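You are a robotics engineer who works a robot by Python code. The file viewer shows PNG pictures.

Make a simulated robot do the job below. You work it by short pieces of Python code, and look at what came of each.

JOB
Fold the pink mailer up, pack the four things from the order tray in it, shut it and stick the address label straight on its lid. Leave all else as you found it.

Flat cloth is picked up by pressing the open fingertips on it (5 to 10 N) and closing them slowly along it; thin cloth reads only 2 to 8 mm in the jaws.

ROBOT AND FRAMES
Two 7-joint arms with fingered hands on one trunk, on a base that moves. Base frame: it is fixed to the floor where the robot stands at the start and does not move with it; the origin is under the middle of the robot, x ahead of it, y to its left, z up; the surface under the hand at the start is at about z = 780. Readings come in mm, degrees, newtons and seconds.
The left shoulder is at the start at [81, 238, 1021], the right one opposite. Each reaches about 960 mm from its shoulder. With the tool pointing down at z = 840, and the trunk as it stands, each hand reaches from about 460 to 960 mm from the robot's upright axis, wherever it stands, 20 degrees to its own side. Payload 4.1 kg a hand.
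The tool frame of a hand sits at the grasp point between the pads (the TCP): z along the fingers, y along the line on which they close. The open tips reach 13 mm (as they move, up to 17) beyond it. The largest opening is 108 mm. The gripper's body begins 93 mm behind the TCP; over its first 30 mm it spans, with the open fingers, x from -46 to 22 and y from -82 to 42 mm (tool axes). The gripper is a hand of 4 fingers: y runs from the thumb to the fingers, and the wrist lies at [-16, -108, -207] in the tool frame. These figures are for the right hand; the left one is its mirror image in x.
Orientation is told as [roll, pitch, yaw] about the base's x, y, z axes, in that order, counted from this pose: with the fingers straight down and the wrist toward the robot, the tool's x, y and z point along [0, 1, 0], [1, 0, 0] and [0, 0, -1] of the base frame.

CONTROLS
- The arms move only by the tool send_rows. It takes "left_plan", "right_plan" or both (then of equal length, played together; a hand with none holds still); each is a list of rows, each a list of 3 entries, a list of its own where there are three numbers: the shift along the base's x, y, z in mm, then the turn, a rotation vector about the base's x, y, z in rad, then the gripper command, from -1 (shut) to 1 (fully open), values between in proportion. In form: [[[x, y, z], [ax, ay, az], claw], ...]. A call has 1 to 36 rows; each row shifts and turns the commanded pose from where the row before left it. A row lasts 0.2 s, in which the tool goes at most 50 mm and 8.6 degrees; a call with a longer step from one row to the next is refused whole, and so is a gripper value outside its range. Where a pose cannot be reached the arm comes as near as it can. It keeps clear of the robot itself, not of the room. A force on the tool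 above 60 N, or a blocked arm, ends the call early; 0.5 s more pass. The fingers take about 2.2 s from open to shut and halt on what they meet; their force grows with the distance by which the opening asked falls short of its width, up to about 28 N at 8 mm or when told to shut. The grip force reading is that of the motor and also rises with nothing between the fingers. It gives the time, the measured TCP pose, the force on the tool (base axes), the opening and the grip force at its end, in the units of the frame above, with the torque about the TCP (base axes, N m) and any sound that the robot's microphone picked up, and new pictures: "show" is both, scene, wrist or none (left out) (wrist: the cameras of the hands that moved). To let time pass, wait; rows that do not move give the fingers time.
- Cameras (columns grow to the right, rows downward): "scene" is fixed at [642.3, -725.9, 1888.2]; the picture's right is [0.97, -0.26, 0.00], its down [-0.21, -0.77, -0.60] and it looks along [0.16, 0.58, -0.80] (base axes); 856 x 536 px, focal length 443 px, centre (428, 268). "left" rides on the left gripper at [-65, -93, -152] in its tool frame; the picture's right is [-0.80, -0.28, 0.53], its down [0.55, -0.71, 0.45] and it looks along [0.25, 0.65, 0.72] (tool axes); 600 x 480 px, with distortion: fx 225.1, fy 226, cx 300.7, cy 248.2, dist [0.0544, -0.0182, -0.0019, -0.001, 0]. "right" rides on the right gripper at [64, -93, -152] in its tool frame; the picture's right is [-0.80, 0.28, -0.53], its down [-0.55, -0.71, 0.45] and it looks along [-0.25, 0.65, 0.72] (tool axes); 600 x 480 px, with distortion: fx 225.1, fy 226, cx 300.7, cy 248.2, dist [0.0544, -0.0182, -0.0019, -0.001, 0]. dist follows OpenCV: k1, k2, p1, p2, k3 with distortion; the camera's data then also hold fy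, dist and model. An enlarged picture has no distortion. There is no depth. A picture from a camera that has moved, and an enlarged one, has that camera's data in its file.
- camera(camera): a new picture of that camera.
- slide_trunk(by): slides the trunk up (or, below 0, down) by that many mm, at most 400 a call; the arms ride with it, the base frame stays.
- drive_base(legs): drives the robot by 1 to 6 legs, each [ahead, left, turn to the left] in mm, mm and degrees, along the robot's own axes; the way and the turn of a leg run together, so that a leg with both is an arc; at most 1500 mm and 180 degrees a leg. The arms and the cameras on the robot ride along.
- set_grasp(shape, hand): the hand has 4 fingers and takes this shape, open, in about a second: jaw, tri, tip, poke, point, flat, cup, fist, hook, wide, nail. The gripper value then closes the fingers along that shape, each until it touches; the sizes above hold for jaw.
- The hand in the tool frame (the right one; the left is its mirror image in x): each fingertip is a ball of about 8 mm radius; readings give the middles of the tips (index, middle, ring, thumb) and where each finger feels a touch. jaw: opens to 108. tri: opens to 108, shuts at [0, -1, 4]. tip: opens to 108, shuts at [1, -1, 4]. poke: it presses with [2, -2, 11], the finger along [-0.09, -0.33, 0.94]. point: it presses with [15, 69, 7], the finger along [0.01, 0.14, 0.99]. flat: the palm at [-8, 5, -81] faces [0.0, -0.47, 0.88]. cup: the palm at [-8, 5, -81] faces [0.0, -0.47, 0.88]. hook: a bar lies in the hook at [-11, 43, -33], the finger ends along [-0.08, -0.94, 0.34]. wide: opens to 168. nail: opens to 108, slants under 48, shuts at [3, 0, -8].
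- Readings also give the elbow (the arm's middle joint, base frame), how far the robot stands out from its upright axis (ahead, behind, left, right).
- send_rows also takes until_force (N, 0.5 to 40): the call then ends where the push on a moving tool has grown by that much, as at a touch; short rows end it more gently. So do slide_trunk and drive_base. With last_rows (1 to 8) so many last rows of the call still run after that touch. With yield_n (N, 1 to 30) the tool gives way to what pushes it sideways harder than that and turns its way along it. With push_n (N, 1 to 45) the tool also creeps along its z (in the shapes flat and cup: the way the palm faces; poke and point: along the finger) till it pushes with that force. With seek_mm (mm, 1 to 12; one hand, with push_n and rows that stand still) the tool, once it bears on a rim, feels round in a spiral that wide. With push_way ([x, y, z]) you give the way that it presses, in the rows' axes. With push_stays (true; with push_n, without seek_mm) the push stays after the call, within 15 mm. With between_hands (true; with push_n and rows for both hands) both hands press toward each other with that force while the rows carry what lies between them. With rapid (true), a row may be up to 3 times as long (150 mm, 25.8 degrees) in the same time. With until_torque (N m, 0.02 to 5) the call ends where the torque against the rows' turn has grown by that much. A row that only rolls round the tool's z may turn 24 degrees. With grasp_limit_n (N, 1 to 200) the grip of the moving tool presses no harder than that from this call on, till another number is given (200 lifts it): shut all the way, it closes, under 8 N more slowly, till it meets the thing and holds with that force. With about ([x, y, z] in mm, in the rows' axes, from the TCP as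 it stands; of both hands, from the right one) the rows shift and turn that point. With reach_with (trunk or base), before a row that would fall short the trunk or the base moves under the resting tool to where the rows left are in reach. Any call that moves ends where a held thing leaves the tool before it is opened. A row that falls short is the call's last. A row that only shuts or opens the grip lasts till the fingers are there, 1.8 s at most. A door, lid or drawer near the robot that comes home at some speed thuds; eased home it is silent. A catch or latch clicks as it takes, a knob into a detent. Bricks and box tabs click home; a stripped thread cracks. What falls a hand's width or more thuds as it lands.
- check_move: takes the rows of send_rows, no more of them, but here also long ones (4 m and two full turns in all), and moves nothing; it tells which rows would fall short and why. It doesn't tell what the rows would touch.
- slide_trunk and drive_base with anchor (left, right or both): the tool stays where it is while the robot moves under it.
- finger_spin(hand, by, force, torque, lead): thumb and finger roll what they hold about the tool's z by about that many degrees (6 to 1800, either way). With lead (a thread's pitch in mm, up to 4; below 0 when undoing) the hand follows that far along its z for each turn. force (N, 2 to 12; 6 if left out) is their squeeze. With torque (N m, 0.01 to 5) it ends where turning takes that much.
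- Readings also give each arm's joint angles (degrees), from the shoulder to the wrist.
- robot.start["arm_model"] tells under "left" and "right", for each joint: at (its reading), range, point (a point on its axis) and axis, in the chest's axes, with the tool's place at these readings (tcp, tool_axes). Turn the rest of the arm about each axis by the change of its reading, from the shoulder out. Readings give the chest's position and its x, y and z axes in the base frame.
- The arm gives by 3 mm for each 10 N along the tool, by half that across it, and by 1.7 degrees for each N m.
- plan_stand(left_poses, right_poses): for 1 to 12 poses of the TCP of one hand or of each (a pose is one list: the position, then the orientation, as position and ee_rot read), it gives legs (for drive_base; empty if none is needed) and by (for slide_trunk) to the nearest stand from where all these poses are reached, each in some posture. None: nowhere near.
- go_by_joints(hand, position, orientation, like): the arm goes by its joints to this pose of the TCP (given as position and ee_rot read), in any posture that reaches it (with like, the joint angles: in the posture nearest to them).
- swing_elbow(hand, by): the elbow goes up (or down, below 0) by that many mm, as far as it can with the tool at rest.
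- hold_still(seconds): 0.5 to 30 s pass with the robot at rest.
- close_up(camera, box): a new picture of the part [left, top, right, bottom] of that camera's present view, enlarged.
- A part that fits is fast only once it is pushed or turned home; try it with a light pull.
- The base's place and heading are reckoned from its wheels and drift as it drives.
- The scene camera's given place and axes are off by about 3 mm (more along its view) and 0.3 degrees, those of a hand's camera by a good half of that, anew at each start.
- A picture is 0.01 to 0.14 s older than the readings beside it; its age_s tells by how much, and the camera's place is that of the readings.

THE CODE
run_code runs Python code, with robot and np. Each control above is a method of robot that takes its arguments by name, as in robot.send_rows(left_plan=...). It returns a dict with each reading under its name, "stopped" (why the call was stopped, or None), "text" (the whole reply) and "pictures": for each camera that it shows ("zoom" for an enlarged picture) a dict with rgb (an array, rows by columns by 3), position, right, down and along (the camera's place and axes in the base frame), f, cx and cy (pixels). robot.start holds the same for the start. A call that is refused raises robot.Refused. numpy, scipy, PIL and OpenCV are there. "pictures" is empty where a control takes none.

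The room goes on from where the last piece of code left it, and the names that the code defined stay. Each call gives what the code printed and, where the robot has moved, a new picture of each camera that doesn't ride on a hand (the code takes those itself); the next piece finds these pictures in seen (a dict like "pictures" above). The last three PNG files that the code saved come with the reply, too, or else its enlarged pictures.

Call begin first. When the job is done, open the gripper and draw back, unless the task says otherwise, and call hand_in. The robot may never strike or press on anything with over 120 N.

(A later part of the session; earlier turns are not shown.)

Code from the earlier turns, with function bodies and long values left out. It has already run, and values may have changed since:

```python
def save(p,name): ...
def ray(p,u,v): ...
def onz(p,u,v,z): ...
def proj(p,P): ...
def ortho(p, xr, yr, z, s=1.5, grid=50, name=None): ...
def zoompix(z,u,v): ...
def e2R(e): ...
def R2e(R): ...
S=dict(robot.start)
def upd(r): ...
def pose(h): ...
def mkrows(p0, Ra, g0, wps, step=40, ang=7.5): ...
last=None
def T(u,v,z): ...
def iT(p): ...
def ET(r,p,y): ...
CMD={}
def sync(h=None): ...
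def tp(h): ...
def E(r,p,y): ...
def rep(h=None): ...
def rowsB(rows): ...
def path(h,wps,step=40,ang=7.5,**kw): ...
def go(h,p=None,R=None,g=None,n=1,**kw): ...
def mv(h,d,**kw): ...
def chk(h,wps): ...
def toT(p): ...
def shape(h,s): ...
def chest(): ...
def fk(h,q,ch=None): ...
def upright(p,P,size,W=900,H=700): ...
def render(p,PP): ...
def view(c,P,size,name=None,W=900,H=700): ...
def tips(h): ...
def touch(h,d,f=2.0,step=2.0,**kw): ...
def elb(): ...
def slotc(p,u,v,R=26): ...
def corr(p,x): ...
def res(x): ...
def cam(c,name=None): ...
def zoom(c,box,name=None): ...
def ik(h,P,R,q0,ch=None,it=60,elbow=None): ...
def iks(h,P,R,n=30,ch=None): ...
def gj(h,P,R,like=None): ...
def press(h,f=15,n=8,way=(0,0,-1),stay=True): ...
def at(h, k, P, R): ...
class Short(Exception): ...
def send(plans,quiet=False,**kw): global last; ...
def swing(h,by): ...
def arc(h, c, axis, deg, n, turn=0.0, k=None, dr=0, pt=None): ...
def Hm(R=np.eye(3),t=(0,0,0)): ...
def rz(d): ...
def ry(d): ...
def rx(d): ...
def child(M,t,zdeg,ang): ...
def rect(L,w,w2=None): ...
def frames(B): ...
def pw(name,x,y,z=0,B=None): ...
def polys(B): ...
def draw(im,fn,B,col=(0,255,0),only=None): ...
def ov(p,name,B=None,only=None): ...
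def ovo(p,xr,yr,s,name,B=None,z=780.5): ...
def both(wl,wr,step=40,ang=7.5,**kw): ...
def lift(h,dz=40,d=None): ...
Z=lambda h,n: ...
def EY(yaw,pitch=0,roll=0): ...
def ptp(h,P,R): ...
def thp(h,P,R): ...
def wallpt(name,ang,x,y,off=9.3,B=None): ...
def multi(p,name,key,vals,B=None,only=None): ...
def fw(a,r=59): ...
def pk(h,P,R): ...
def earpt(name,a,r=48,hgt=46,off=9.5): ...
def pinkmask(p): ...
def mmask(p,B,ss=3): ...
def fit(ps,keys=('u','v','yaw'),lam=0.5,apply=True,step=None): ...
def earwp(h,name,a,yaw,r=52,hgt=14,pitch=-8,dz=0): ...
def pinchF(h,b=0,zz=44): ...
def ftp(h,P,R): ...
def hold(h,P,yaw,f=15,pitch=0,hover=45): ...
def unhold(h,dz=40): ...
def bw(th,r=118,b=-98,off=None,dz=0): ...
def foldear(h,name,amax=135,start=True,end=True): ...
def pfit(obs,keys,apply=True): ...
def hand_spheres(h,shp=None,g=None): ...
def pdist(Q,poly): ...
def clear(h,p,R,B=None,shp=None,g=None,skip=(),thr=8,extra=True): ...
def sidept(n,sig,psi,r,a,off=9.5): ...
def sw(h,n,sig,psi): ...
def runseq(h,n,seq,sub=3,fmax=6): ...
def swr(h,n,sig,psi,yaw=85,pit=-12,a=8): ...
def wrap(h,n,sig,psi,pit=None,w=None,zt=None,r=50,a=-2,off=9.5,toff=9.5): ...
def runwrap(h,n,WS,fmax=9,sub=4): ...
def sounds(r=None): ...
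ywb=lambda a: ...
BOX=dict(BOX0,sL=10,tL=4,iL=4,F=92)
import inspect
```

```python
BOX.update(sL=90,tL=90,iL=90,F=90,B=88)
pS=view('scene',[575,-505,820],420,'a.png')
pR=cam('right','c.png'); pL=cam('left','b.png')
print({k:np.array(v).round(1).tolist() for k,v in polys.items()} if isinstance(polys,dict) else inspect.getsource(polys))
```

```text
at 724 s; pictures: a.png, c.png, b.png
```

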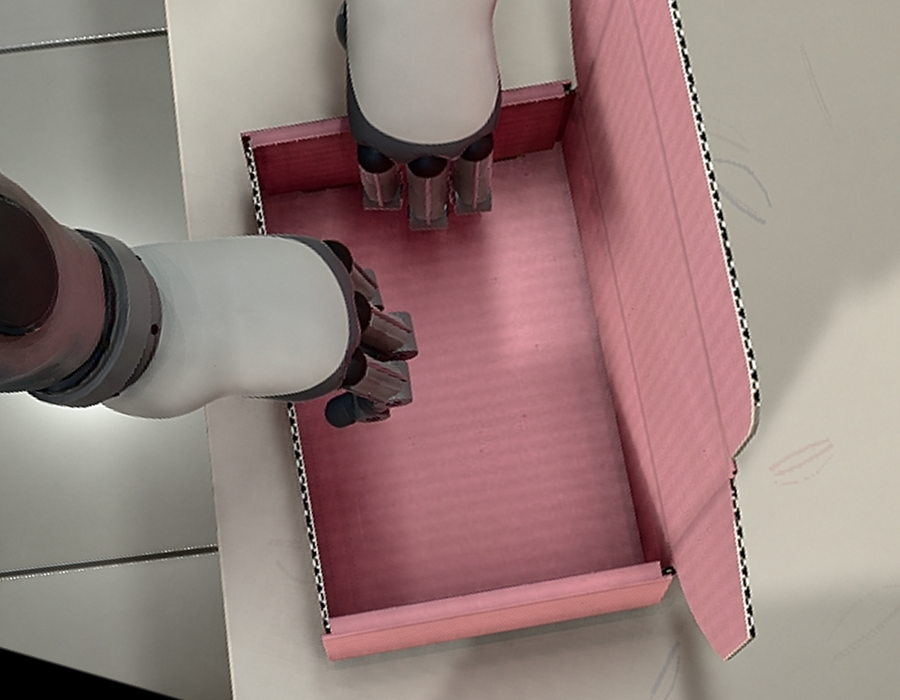

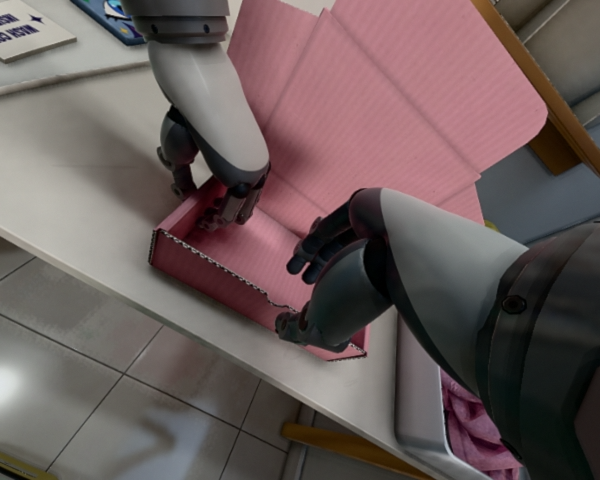

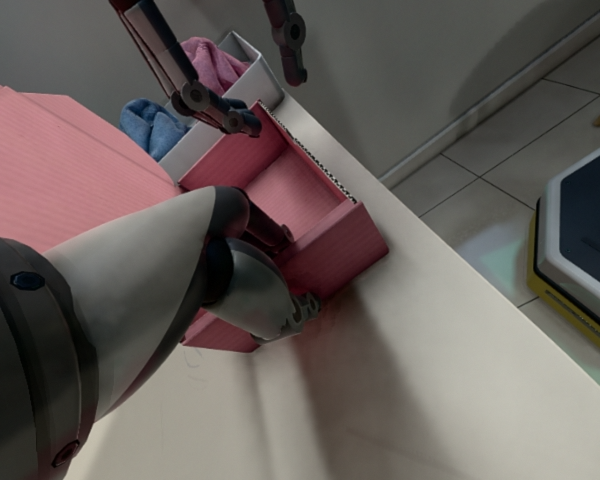

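```python
pfit([(pS,'sL',70,77,242,134),(pS,'sL',70,-77,571,82),(pS,'sR',70,-77,323,636),(pS,'sR',70,77,673,575),(pS,'sR',0,-77,331,658),(pS,'sR',0,77,660,602)],['u','v','yaw'])
ov(pS,'a.png',BOX)
mv('right',[-10,0,20]); shape('right','point')
Pp=pw('floor',-50,111.5,80); print(Pp)
for yaw in [0,15,30]:
    R=EY(yaw); p=ptp('right',Pp,R); print(yaw,p.round(),clear('right',p,R,shp='point'),chk('right',[(p+[0,0,40],R,None),(p,R,None)])['text'][:60])
    # distance between hands
    P1,r1,n1=hand_spheres('right','point',None); W1=p+P1@R.T
    pl,Rl=CMD['left']; P2,r2,n2=hand_spheres('left','jaw',-0.9); W2=pl+P2@Rl.T
    D=np.linalg.norm(W1[:,None]-W2[None],axis=2)-r1[:,None]-r2[None]; i,j=np.unravel_index(D.argmin(),D.shape); print('  hands',D.min().round(),n1[i],n2[j])
```

```text
{'u': 574.8, 'v': -514.1, 'yaw': 2.9} res mm [ 1.5  2.7 -0.2  2.   1.  -1.6 -1.5 -1.1  0.8 -0.6 -1.7 -0.9]
R p [ 487.3 -518.2  905.9] e [-0.2  0.1  2.7] F [-1.  -0.2  0.5] w 36.4 gf 0.1 q [66, 67, -69, 140, 45, -83, 87] so 597.0
right point [[15.0, 68.9, -1.0], [-10.3, -7.6, -54.4], [-27.5, -11.0, -61.7], [11.9, 37.2, -30.4]] None
[ 519.22 -405.27  861.  ]
right hand would fall short: row 1 (row 1: the arm would meet the other arm; short by 15.0 mm and 0.0 degrees; another posture of the arm reaches the last pose; with reach_with the robot looks for a place from which the rows are in reach)
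right 
0 [ 507. -338.  864.] ['eFL-idxtip 6', 'sL-idxtip 2', 'tL-idxtip 0', 'iL-idxtip 1'] right hand would fall short: row 1 (row 1: the arm would mee
  hands -29.0 thumb cam
every row is in reach
right 
15 [ 490. -344.  864.] ['eFL-idxtip 6', 'sL-idxtip 2', 'tL-idxtip 0', 'iL-idxtip 1'] every row is in reach
right fingertips at the last pose, as 
  hands -12.0 thumb cam
every row is in reach
right 
30 [ 475. -354.  864.] ['eFL-idxtip 6', 'sL-idxtip 2', 'tL-idxtip 0', 'iL-idxtip 1'] every row is in reach
right fingertips at the last pose, as 
  hands 12.0 thumb cam
at 727 s; pictures: scene, a.png
```

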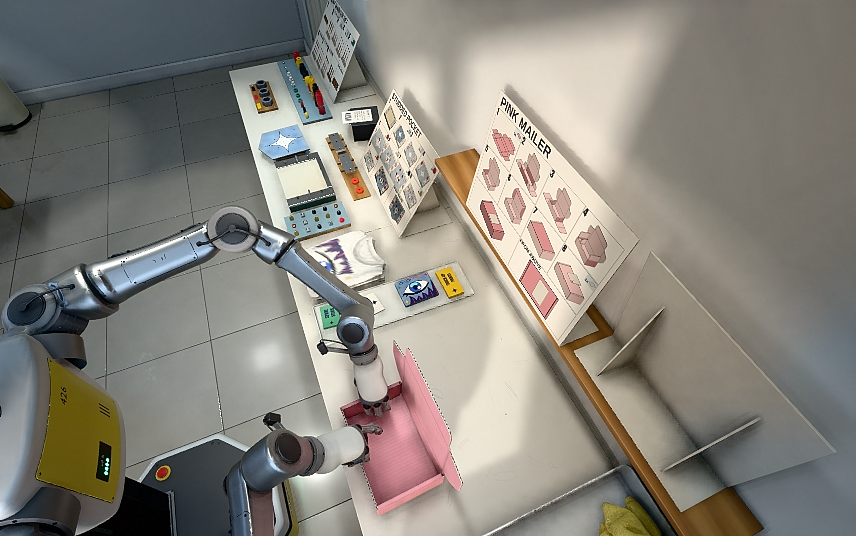

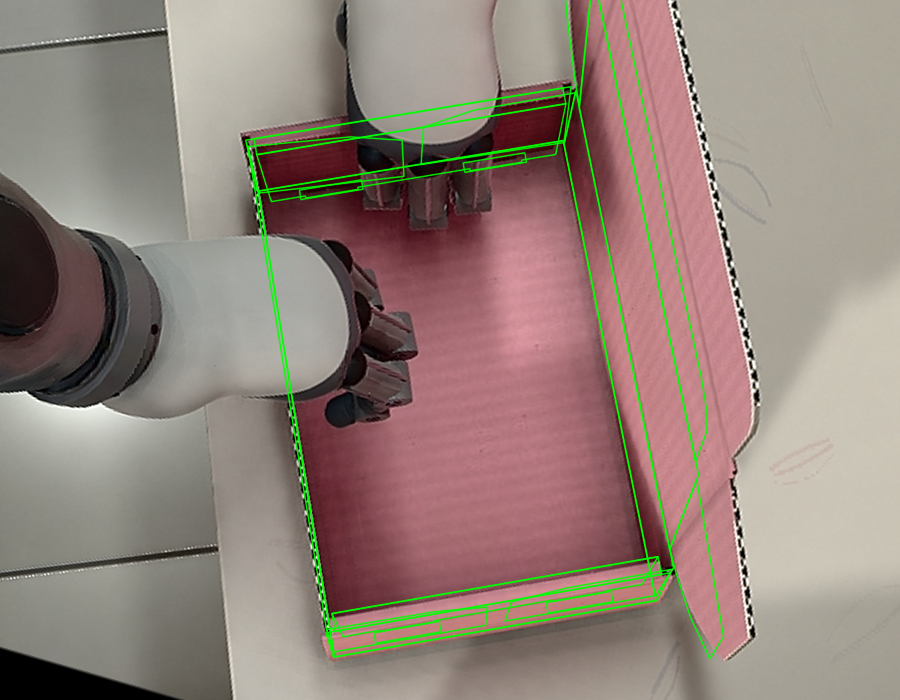

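```python
R0=np.array([[0,1,0],[1,0,0],[0,0,-1.]])
sync('right'); print(R2e(CMD['left'][1]),R2e(CMD['right'][1])); rep(); print(tips('right').round())
def handgap(p,R,h,shp,g,shp2,g2):
    o='left' if h=='right' else 'right'
    P1,r1,n1=hand_spheres(h,shp,g); W1=p+P1@R.T
    pl,Rl=CMD[o]; P2,r2,n2=hand_spheres(o,shp2,g2); W2=pl+P2@Rl.T
    D=np.linalg.norm(W1[:,None]-W2[None],axis=2)-r1[:,None]-r2[None]; i,j=np.unravel_index(D.argmin(),D.shape); return D.min().round(),n1[i],n2[j]
for yaw in [0,15,30]:
    R=EY(yaw); p=ptp('right',Pp,R); print(yaw,p.round(),clear('right',p,R,shp='point'),handgap(p,R,'right','point',None,'jaw',-0.9),handgap(p+[0,0,40],R,'right','point',None,'jaw',-0.9)); chk('right',[(p+[0,0,40],R,None),(p,R,None)])
```

```text
[  0.     2.12 -91.8 ] [-0.2  0.2  2.7]
L p [ 565.7 -394.7  803.4] e [  0.3   2.2 -92.1] F [-0.5  0.5  0.2] w 10.3 gf 11.7 q [94, 31, -114, 72, -27, 35, 108] so 598.0
R p [ 487.  -519.8  906. ] e [-0.2  0.2  2.7] F [-0.2 -0.1 -0.3] w 0.2 gf 0.0 q [66, 67, -69, 140, 46, -83, 87] so 598.0
[[ 555. -502.  907.]
 [ 480. -530.  960.]
 [ 477. -548.  968.]
 [ 524. -506.  936.]]
0 [ 453. -420.  862.] ['eFL-idxtip 6', 'sL-idxtip 2', 'tL-idxtip 0', 'iL-idxtip 1'] (np.float64(21.0), 'idx', 'palm') (np.float64(15.0), 'idx', 'palm')
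every row is in reach
right 
15 [ 459. -437.  862.] ['eFL-idxtip 6', 'sL-idxtip 2', 'tL-idxtip 0', 'iL-idxtip 1'] (np.float64(21.0), 'idx', 'palm') (np.float64(15.0), 'idx', 'palm')
every row is in reach
right 
30 [ 469. -451.  862.] ['eFL-idxtip 6', 'sL-idxtip 2', 'tL-idxtip 0', 'iL-idxtip 1'] (np.float64(20.0), 'idx', 'palm') (np.float64(15.0), 'idx', 'palm')
every row is in reach
right
at 727 s; pictures: scene
```

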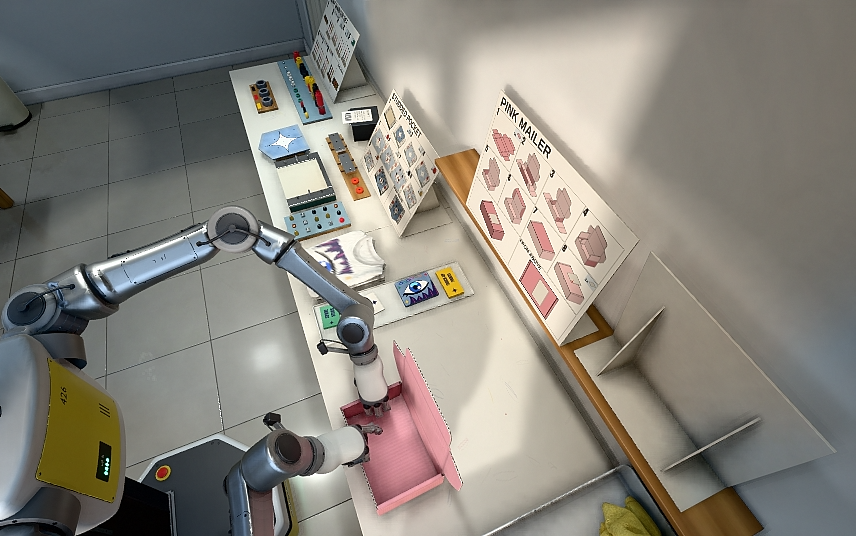

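```python
send({'left':[[[0,0,0],[0,0,0],-1]]*2},grasp_limit_n=8)
Pp=np.array([519.5,-402.0,861]); R=EY(30)
path('right',[(ptp('right',np.array([510,-450,900.]),R),R,None),(ptp('right',Pp+[0,0,30],R),R,None)],step=25)
view('scene',[545,-420,850],220,'a.png'); view('left',[520,-402,850],160,'b.png')
```

```text
L p [ 565.7 -394.6  803.3] e [  0.3   2.2 -92.1] F [-0.1 -1.1  1.1] w 10.5 gf 8.3 q [94, 31, -114, 72, -27, 35, 108] so 598.0
    left_touch: [[-8.8, 5.8, 3.8], [9.4, 5.0, 3.4], [27.5, 3.8, 0.3], [-0.6, -5.1, 2.2]]
R p [ 467.4 -444.1  892.6] e [ 0.  -0.2 30. ] F [-0.1  0.2 -0.1] w 0.2 gf 0.0 q [66, 62, -72, 139, 45, -69, 67] so 578.0
at 730 s; pictures: scene, a.png, b.png
```

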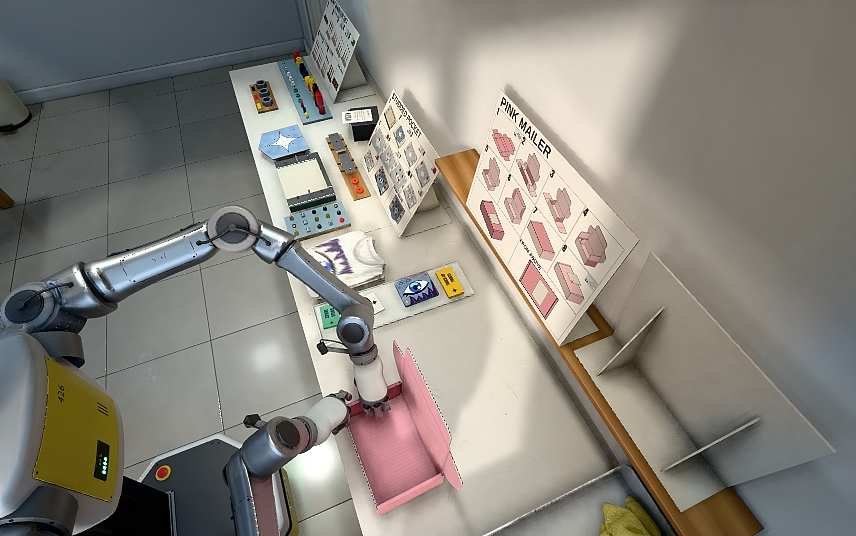

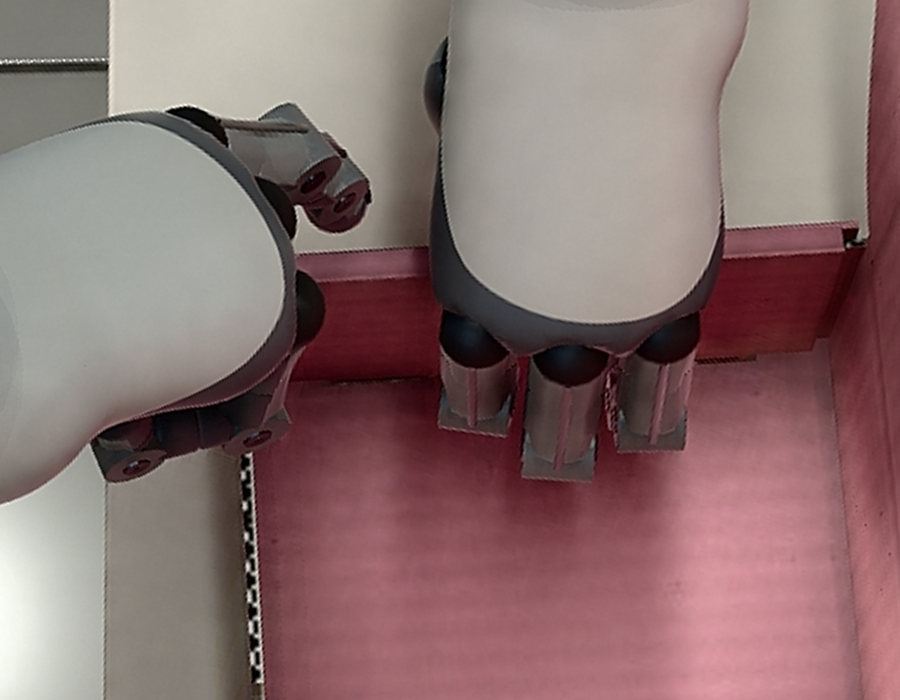

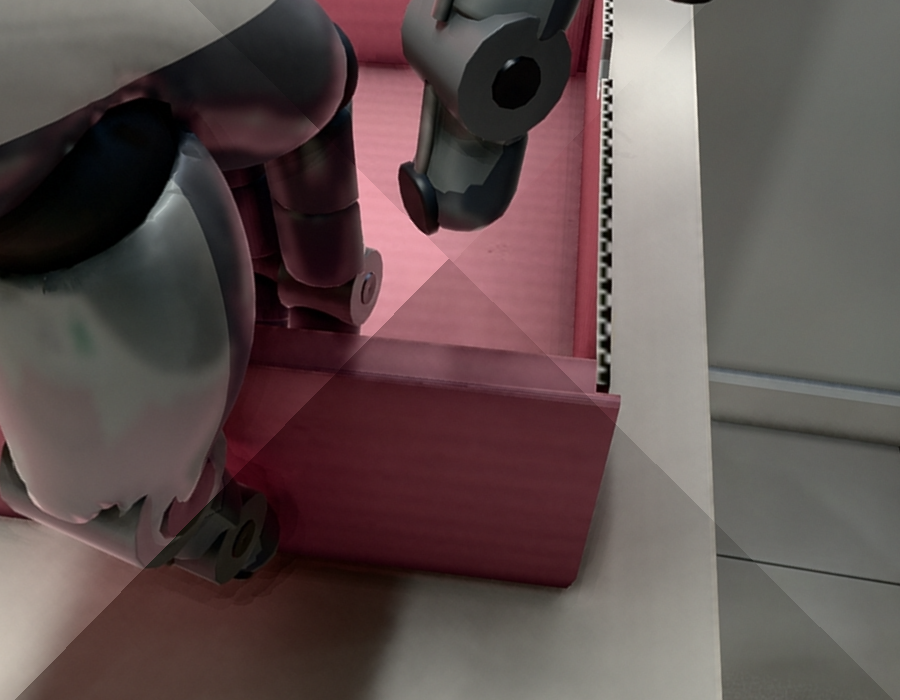

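```python
go('right',ptp('right',Pp+[0,0,12],R),R,step=20,quiet=True)
touch('right',[0,0,-16],2); print(tips('right')[0].round(1))
press('right',10); sounds(); print(tips('right')[0].round(1))
press('right',18,n=6); sounds(); print(tips('right')[0].round(1)); rep()
view('scene',[565,-420,830],220,'a.png')
```

```text
>> ['heard: click, click']
R p [ 468.6 -447.3  856.6] e [ 0.1 -0.4 30. ] F [-0.7 -0.3  0.8] w 0.2 gf 0.1 q [62, 61, -73, 137, 40, -67, 67] so 578.0
    right_touch: [[13.6, 67.5, 6.0], -, -, -]
[ 520.9 -399.4  857. ]
R p [ 468.1 -444.2  855.5] e [ 0.3 -1.7 30.1] F [-0.6 -0.1 10.6] w 0.2 gf 0.1 q [60, 61, -73, 137, 37, -66, 67] so 579.0
    right_touch: [[13.9, 68.6, 5.0], -, -, -]
  keys+ [] []
[ 519.5 -396.5  858. ]
R p [ 468.  -444.4  854.7] e [ 0.4 -2.8 30.2] F [-1.6 -2.3 17.7] w 0.2 gf 0.0 q [59, 61, -73, 137, 35, -66, 68] so 581.0
    right_touch: [[13.2, 71.3, 4.7], -, -, -]
  keys+ [] []
[ 519.8 -397.   858.1]
L p [ 565.4 -394.5  803.5] e [  0.3   2.2 -92.1] F [ 1.9  0.  -1.7] w 7.4 gf 7.8 q [93, 30, -114, 71, -27, 35, 108] so 581.0
R p [ 468.  -444.4  854.7] e [ 0.4 -2.8 30.2] F [-1.6 -2.3 17.7] w 0.2 gf 0.0 q [59, 61, -73, 137, 35, -66, 68] so 581.0
at 736 s; pictures: scene, a.png
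```

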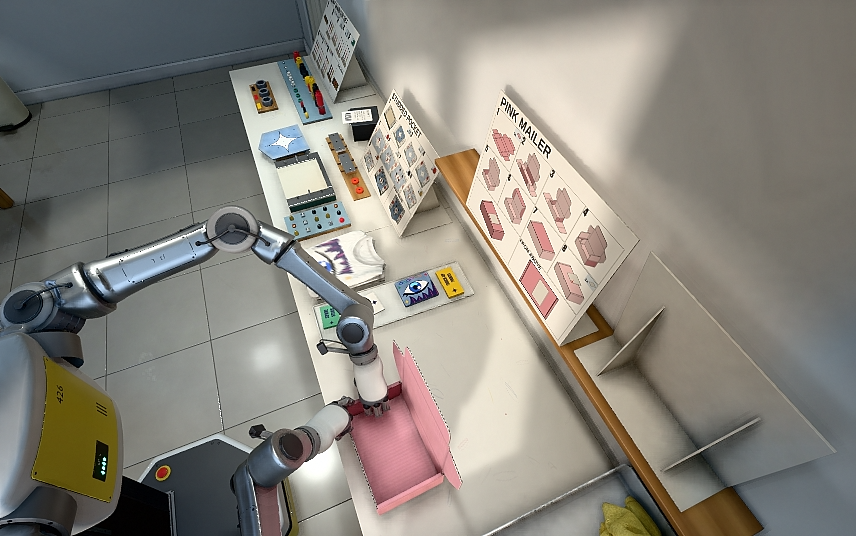

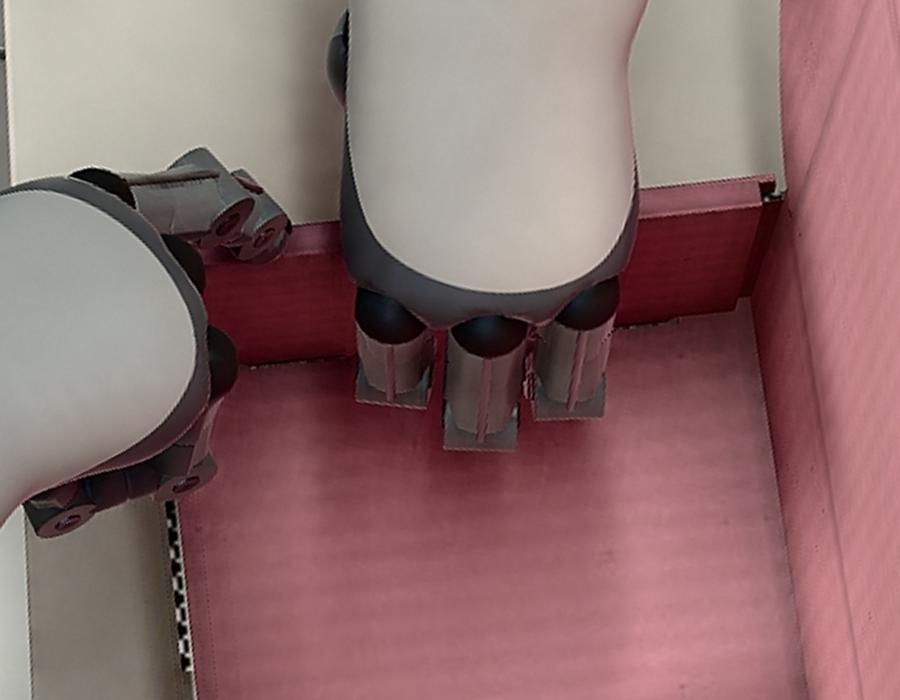

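```python
unhold('right',40)
path('right',[(np.array([440,-560,930.]),EY(10),None)],step=30)
go('left',None,None,-0.4,n=4,grasp_limit_n=25); sync('left')
mv('left',[0,0,85],step=20); mv('left',[0,60,40])
pS=view('scene',[575,-505,820],420,'a.png'); cam('right','c.png')
```

```text
!! off by right [ 1.1 -1.7 -9.1]
R p [ 465.9 -445.9  896.6] e [ 0.1 -0.3 30. ] F [ 0.2  0.4 -0.1] w 103.7 gf 0.2 q [66, 62, -70, 139, 46, -69, 67] so 578.0
R p [ 440.2 -559.1  929.3] e [ 0.1  1.3 10.2] F [ 0.3 -0.5  0. ] w 103.7 gf 0.1 q [126, 75, -146, 144, 31, -42, 107] so 581.0
L p [ 565.7 -394.6  803.5] e [  0.2   2.2 -92.1] F [-0.2 -0.9 -0.2] w 32.4 gf 0.1 q [93, 31, -114, 72, -27, 35, 108] so 581.0
L p [ 564.7 -394.5  890.8] e [  0.4   2.2 -92. ] F [ 0.5  0.4 -0.8] w 33.0 gf 0.1 q [101, 34, -113, 75, -26, 39, 112] so 581.0
L p [ 565.7 -338.3  929.4] e [  0.4   2.  -92. ] F [-0.6  0.3  0.3] w 33.1 gf 0.1 q [103, 43, -112, 79, -26, 43, 110] so 580.0
at 744 s; pictures: scene, a.png, c.png
```

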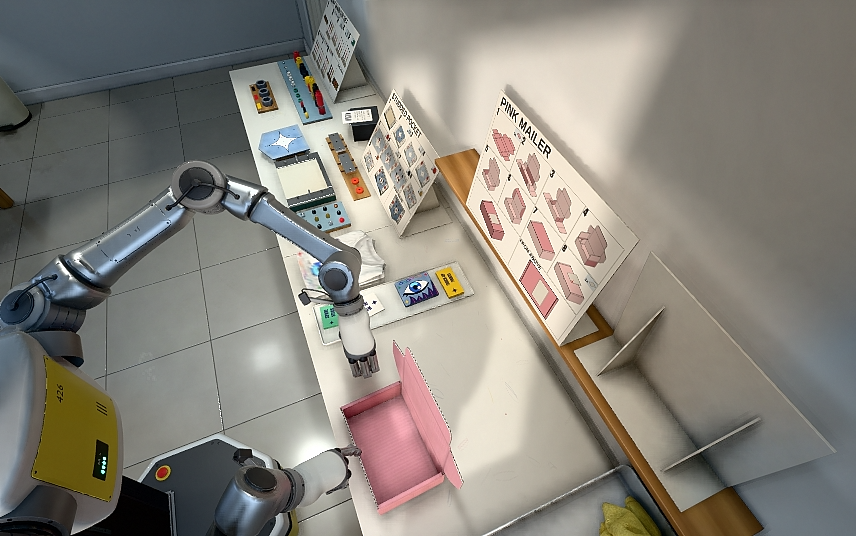

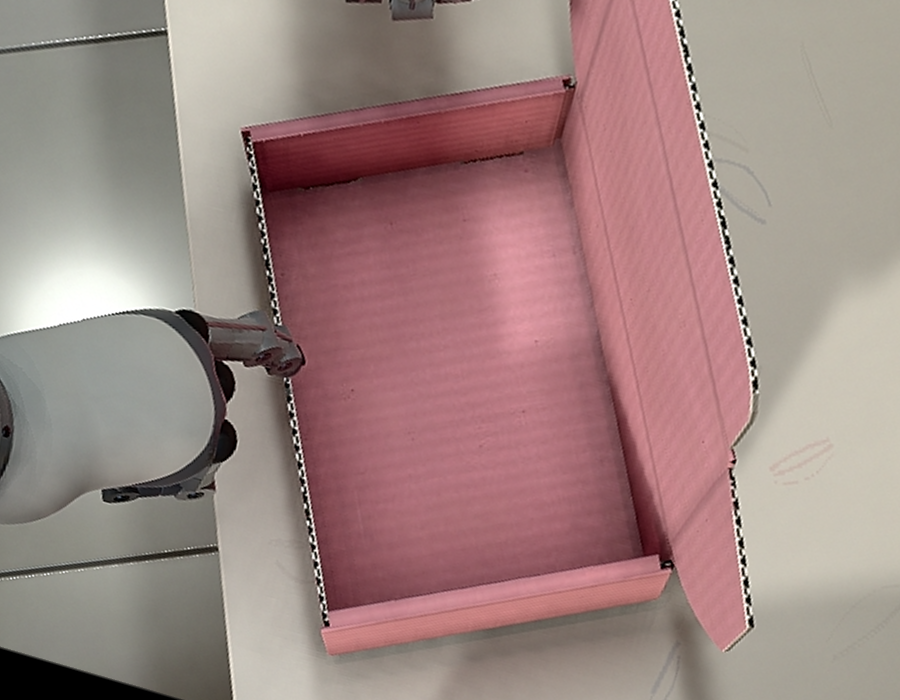

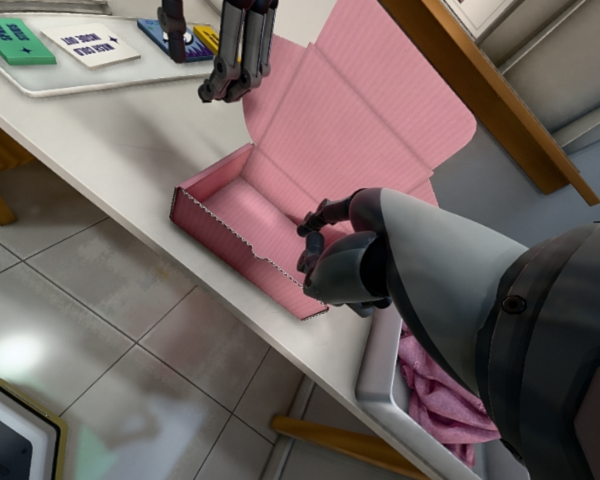

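```python
pfit([(pS,'sL',70,77,242,129),(pS,'sL',70,-77,570,76),(pS,'sR',70,-77,321,629),(pS,'sR',70,77,671,568),(pS,'sR',0,-77,329,653),(pS,'sR',0,77,660,596)],['u','v','yaw'])
path('left',[(np.array([540,-330,980.]),None,None)])
p1=view('scene',[720,-110,790],520,'a.png',W=1200,H=600)
p2=view('right',[650,-110,790],520,'b.png',W=1200,H=600)
p3=cam('left','c.png')
```

```text
{'u': 574.6, 'v': -511.3, 'yaw': 2.9} res mm [ 1.1  2.3 -0.2  2.2  1.3 -1.3 -1.2 -0.8  1.2 -1.1 -2.3 -0.9]
L p [ 539.1 -330.8  979.6] e [  0.4   2.3 -92.1] F [0.3 0.1 0.8] w 33.1 gf 0.1 q [108, 47, -112, 86, -27, 44, 115] so 580.0
at 745 s; pictures: scene, a.png, b.png, c.png
```

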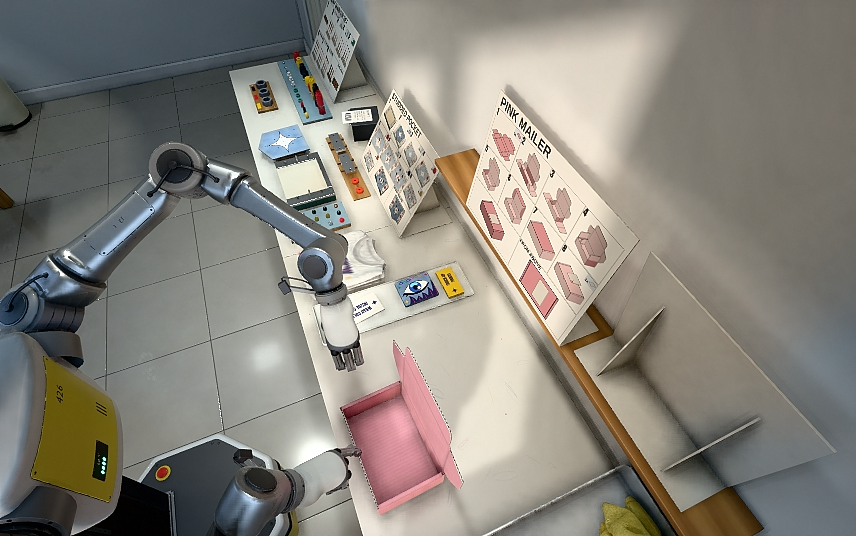

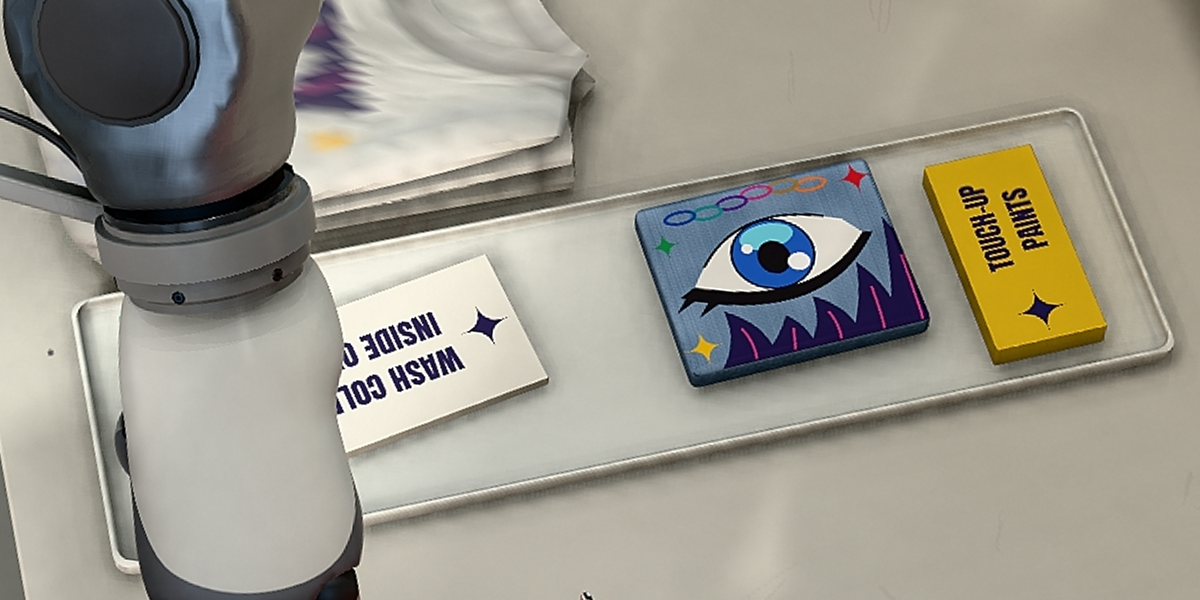

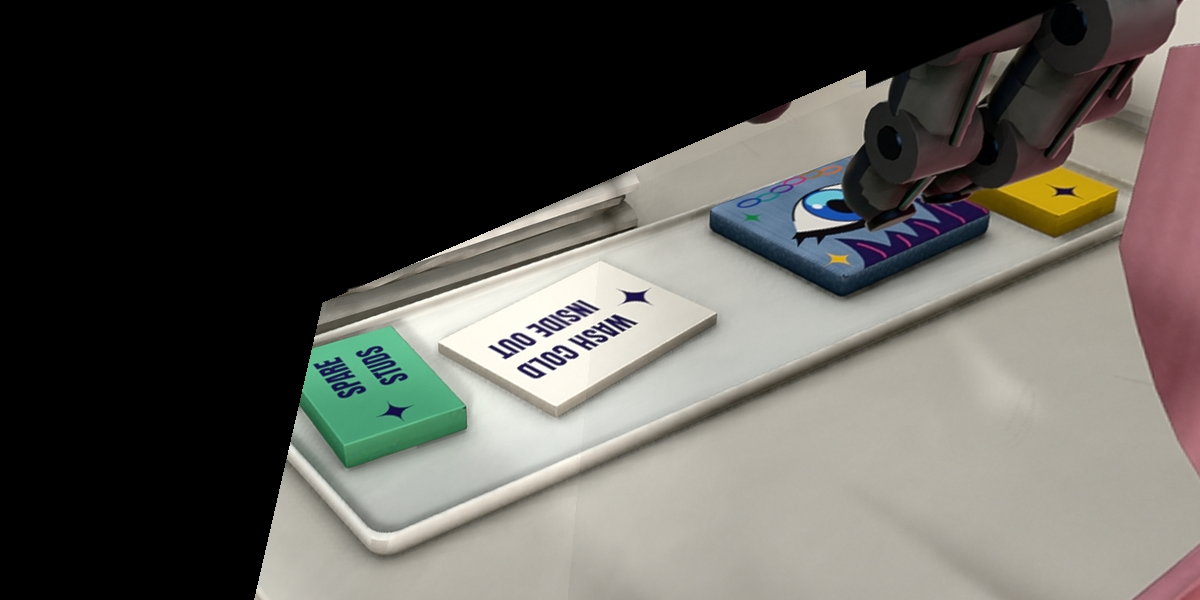

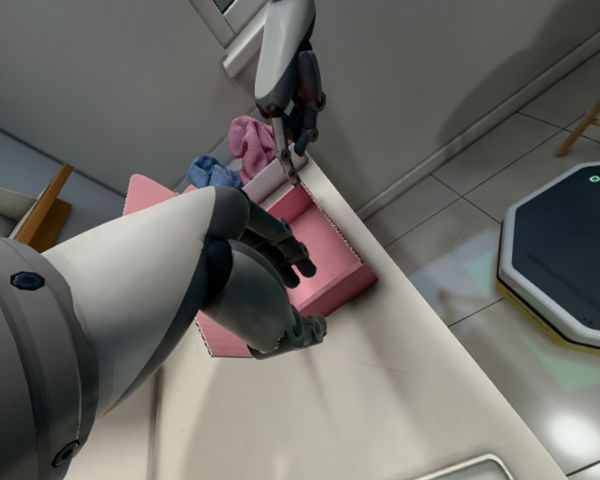

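```python
wps=[(np.array([560,-260,980.]),EY(-65,-25),1.0),(np.array([570,-190,980.]),EY(-38,-28),None),(np.array([580,-130,970.]),EY(-12,-28),None),(np.array([590,-110,930.]),EY(0,0),None)]
chk('left',wps)
path('left',wps); elb()
pA=view('left',[640,-110,790],360,'a.png',W=1000,H=800)
pB=view('scene',[720,-110,790],520,'b.png',W=1200,H=600)
```

```text
every row is in reach
left 
L p [ 590.2 -111.7  930.3] e [-0.   0.2  0. ] F [-0.6 -0.8  0.3] w 105.9 gf 0.1 q [111, 67, -124, 121, 52, -45, 97] so 579.0
elbows [ 279.  136. 1296.] [ 210. -836. 1340.] [741.0, 289.0, 552.0, 579.0]
at 750 s; pictures: scene, a.png, b.png
```

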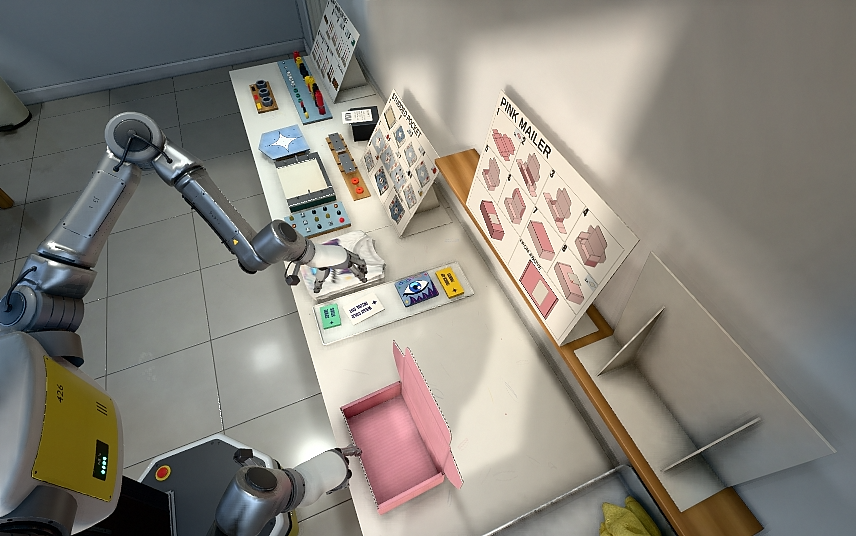

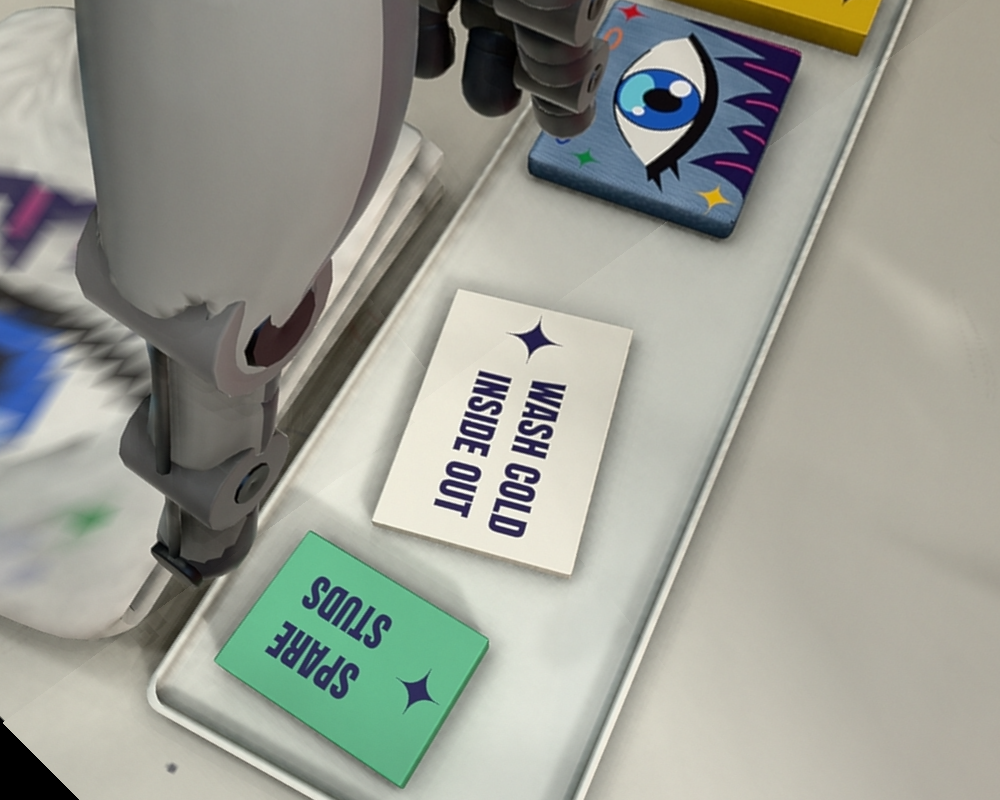

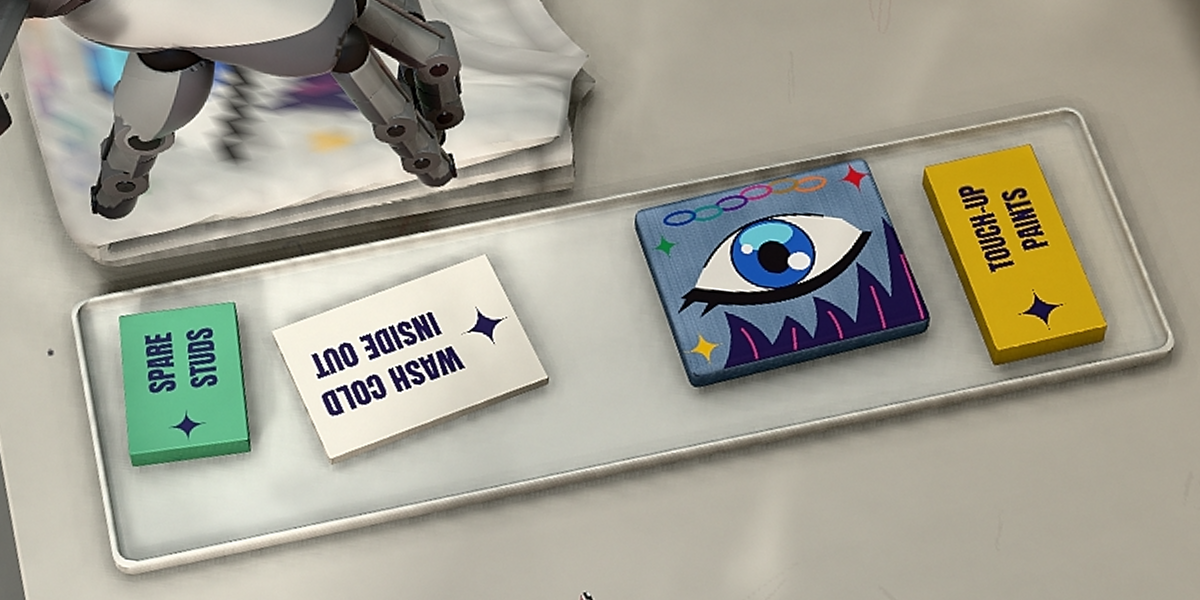

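```python
def tri(obs):
    A=np.zeros((3,3)); b=np.zeros(3); L=[]
    for p,u,v in obs:
        o,d=ray(p,u,v); d=d/np.linalg.norm(d); M=np.eye(3)-np.outer(d,d); A+=M; b+=M@o; L.append((o,M))
    X=np.linalg.solve(A,b); return X,max(np.linalg.norm(M@(X-o)) for o,M in L)
D={'green':([(119,316),(235,302),(249,438),(131,453)],[(215,661),(310,531),(487,639),(402,786)]),
'card':([(273,329),(485,254),(549,378),(332,457)],[(373,521),(459,290),(633,328),(571,572)]),
'patch':([(634,210),(866,157),(930,318),(690,376)],[(527,157),None,(802,50),(733,226)]),
'yellow':([(922,166),(1031,144),(1107,323),(995,348)],[None,None,None,(866,36)])}
for k,(a,b) in D.items():
    for x,y in zip(a,b):
        if y: X,e=tri([(pB,*x),(pA,*y)]); print(k,X.round(1),round(e,1))
print('tray corner',tri([(pB,74,304),(pA,150,695)]))
ITEM={}
for k,z in [('green',793),('card',786),('patch',793),('yellow',796)]:
    C=np.array([onz(pB,*x,z) for x in D[k][0]]); c=C.mean(0); e=(C[1]-C[0]+C[2]-C[3])/2; f=(C[0]-C[3]+C[1]-C[2])/2
    ITEM[k]=dict(c=c,yaw=np.degrees(np.arctan2(e[1],e[0])),L=np.linalg.norm(e),W=np.linalg.norm(f)); print(k,ITEM[k])
for x in [(74,304),(1078,108),(1174,345),(120,570)]: print(onz(pB,*x,790).round())
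print('heights',[np.round(np.linalg.norm(onz(pB,*a,z)[:2]-onz(pB,*b,782)[:2]),1) for z in(790,793,796,799) for a,b in[((249,438),(250,451)),((549,378),(549,384)),((930,318),(929,330)),((1107,323),(1105,340))]])
```

```text
green [517.6 -72.  800. ] 0.5
green [566.6 -75.7 797. ] 0.0
green [ 559.5 -142.9  795.1] 0.1
green [ 510.7 -138.9  797.3] 0.3
card [579.5 -91.5 793.6] 0.4
card [676.9 -75.2 790.8] 0.7
card [ 689.1 -142.5  789.4] 0.2
card [ 591.5 -158.   790.6] 0.2
patch [745.  -73.1 796.4] 0.9
patch [ 853.7 -158.7  795.8] 0.2
patch [ 745.8 -161.5  796.5] 0.4
yellow [ 875.  -181.5  796.2] 1.2
tray corner (array([500.51, -58.64, 796.56]), np.float64(1.14337769918285))
green {'c': array([ 538.38, -104.61,  793.  ]), 'yaw': np.float64(-6.277415690659892), 'L': np.float64(49.720410896285706), 'W': np.float64(69.11468468827833)}
card {'c': array([ 634.78, -113.35,  786.  ]), 'yaw': np.float64(8.63895997385571), 'L': np.float64(98.9316288211324), 'W': np.float64(70.16607247227775)}
patch {'c': array([ 800.23, -113.43,  793.  ]), 'yaw': np.float64(1.0179905367752937), 'L': np.float64(107.72315971806998), 'W': np.float64(88.95966475997113)}
yellow {'c': array([ 900.87, -130.87,  796.  ]), 'yaw': np.float64(-0.5044734394081382), 'L': np.float64(50.66708109109647), 'W': np.float64(98.66493864458249)}
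[499. -54. 790.]
[955. -64. 790.]
[ 952. -195.  790.]
[ 496. -188.  790.]
heights [np.float64(1.7), np.float64(1.9), np.float64(1.0), np.float64(3.6), np.float64(0.7), np.float64(3.8), np.float64(1.1), np.float64(1.7), np.float64(2.2), np.float64(5.7), np.float64(3.0), np.float64(1.2), np.float64(4.0), np.float64(7.5), np.float64(5.0), np.float64(2.8)]
at 750 s; pictures: none, as the robot has not moved
```

```python
ortho(pA,(480,720),(-210,-30),795,s=4,grid=20,name='a.png')
ortho(pB,(480,980),(-210,-30),794,s=2.2,grid=20,name='b.png')
```

```text
at 750 s; pictures: a.png, b.png
```

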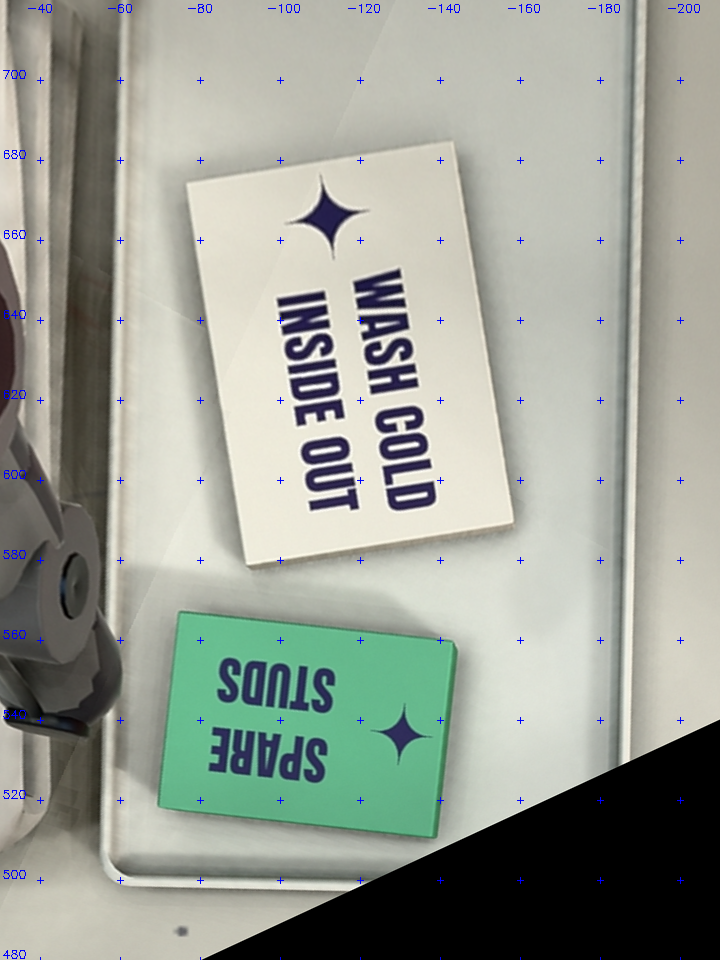

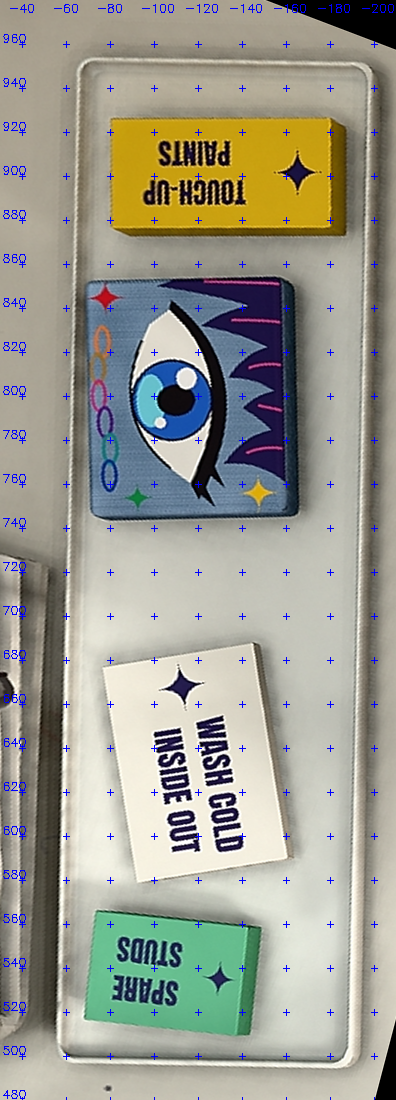

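```python
shape('left','tri')
Rg=EY(-96); ty=Rg@np.array([0,1,0.])
wps=[(np.array([585,-115,930.]),EY(-12,-28),0.556),(np.array([570,-120,925.]),EY(-38,-28),None),(np.array([555,-120,910.]),EY(-65,-25),None),(np.array([540,-116,870.]),Rg,None)]
chk('left',wps); path('left',wps)
go('left',np.array([538,-116,830.]),Rg,step=20); print(S['left_fingertips']); print(tips('left').round(1))
pA=view('left',[540,-95,795],200,'a.png',W=1000,H=800)
pB=view('scene',[560,-110,790],250,'b.png')
```

```text
left tri [[-8.5, 61.9, 4.8], [10.0, 61.9, 4.0], [27.1, -7.3, -54.2], [6.9, -61.1, 2.5]] None
every row is in reach
left 
L p [ 538.1 -116.5  870.7] e [  0.1  -0.1 -95.9] F [-0.1 -1.   0.1] w 81.7 gf 0.1 q [74, 66, -85, 82, -46, 61, 99] so 578.0
L p [ 535.2 -116.7  832.7] e [  0.1  -0.1 -95.8] F [-0.5 -0.4  0.2] w 81.7 gf 0.0 q [71, 64, -86, 81, -47, 58, 96] so 579.0
[[-8.5, 49.2, 4.2], [9.9, 49.8, 4.3], [27.2, -7.3, -60.2], [5.5, -49.1, 2.1]]
[[ 521.8 -164.8  828.6]
 [ 540.1 -167.2  828.5]
 [ 562.9 -112.   892.9]
 [ 545.7  -68.4  830.5]]
at 757 s; pictures: scene, a.png, b.png
```

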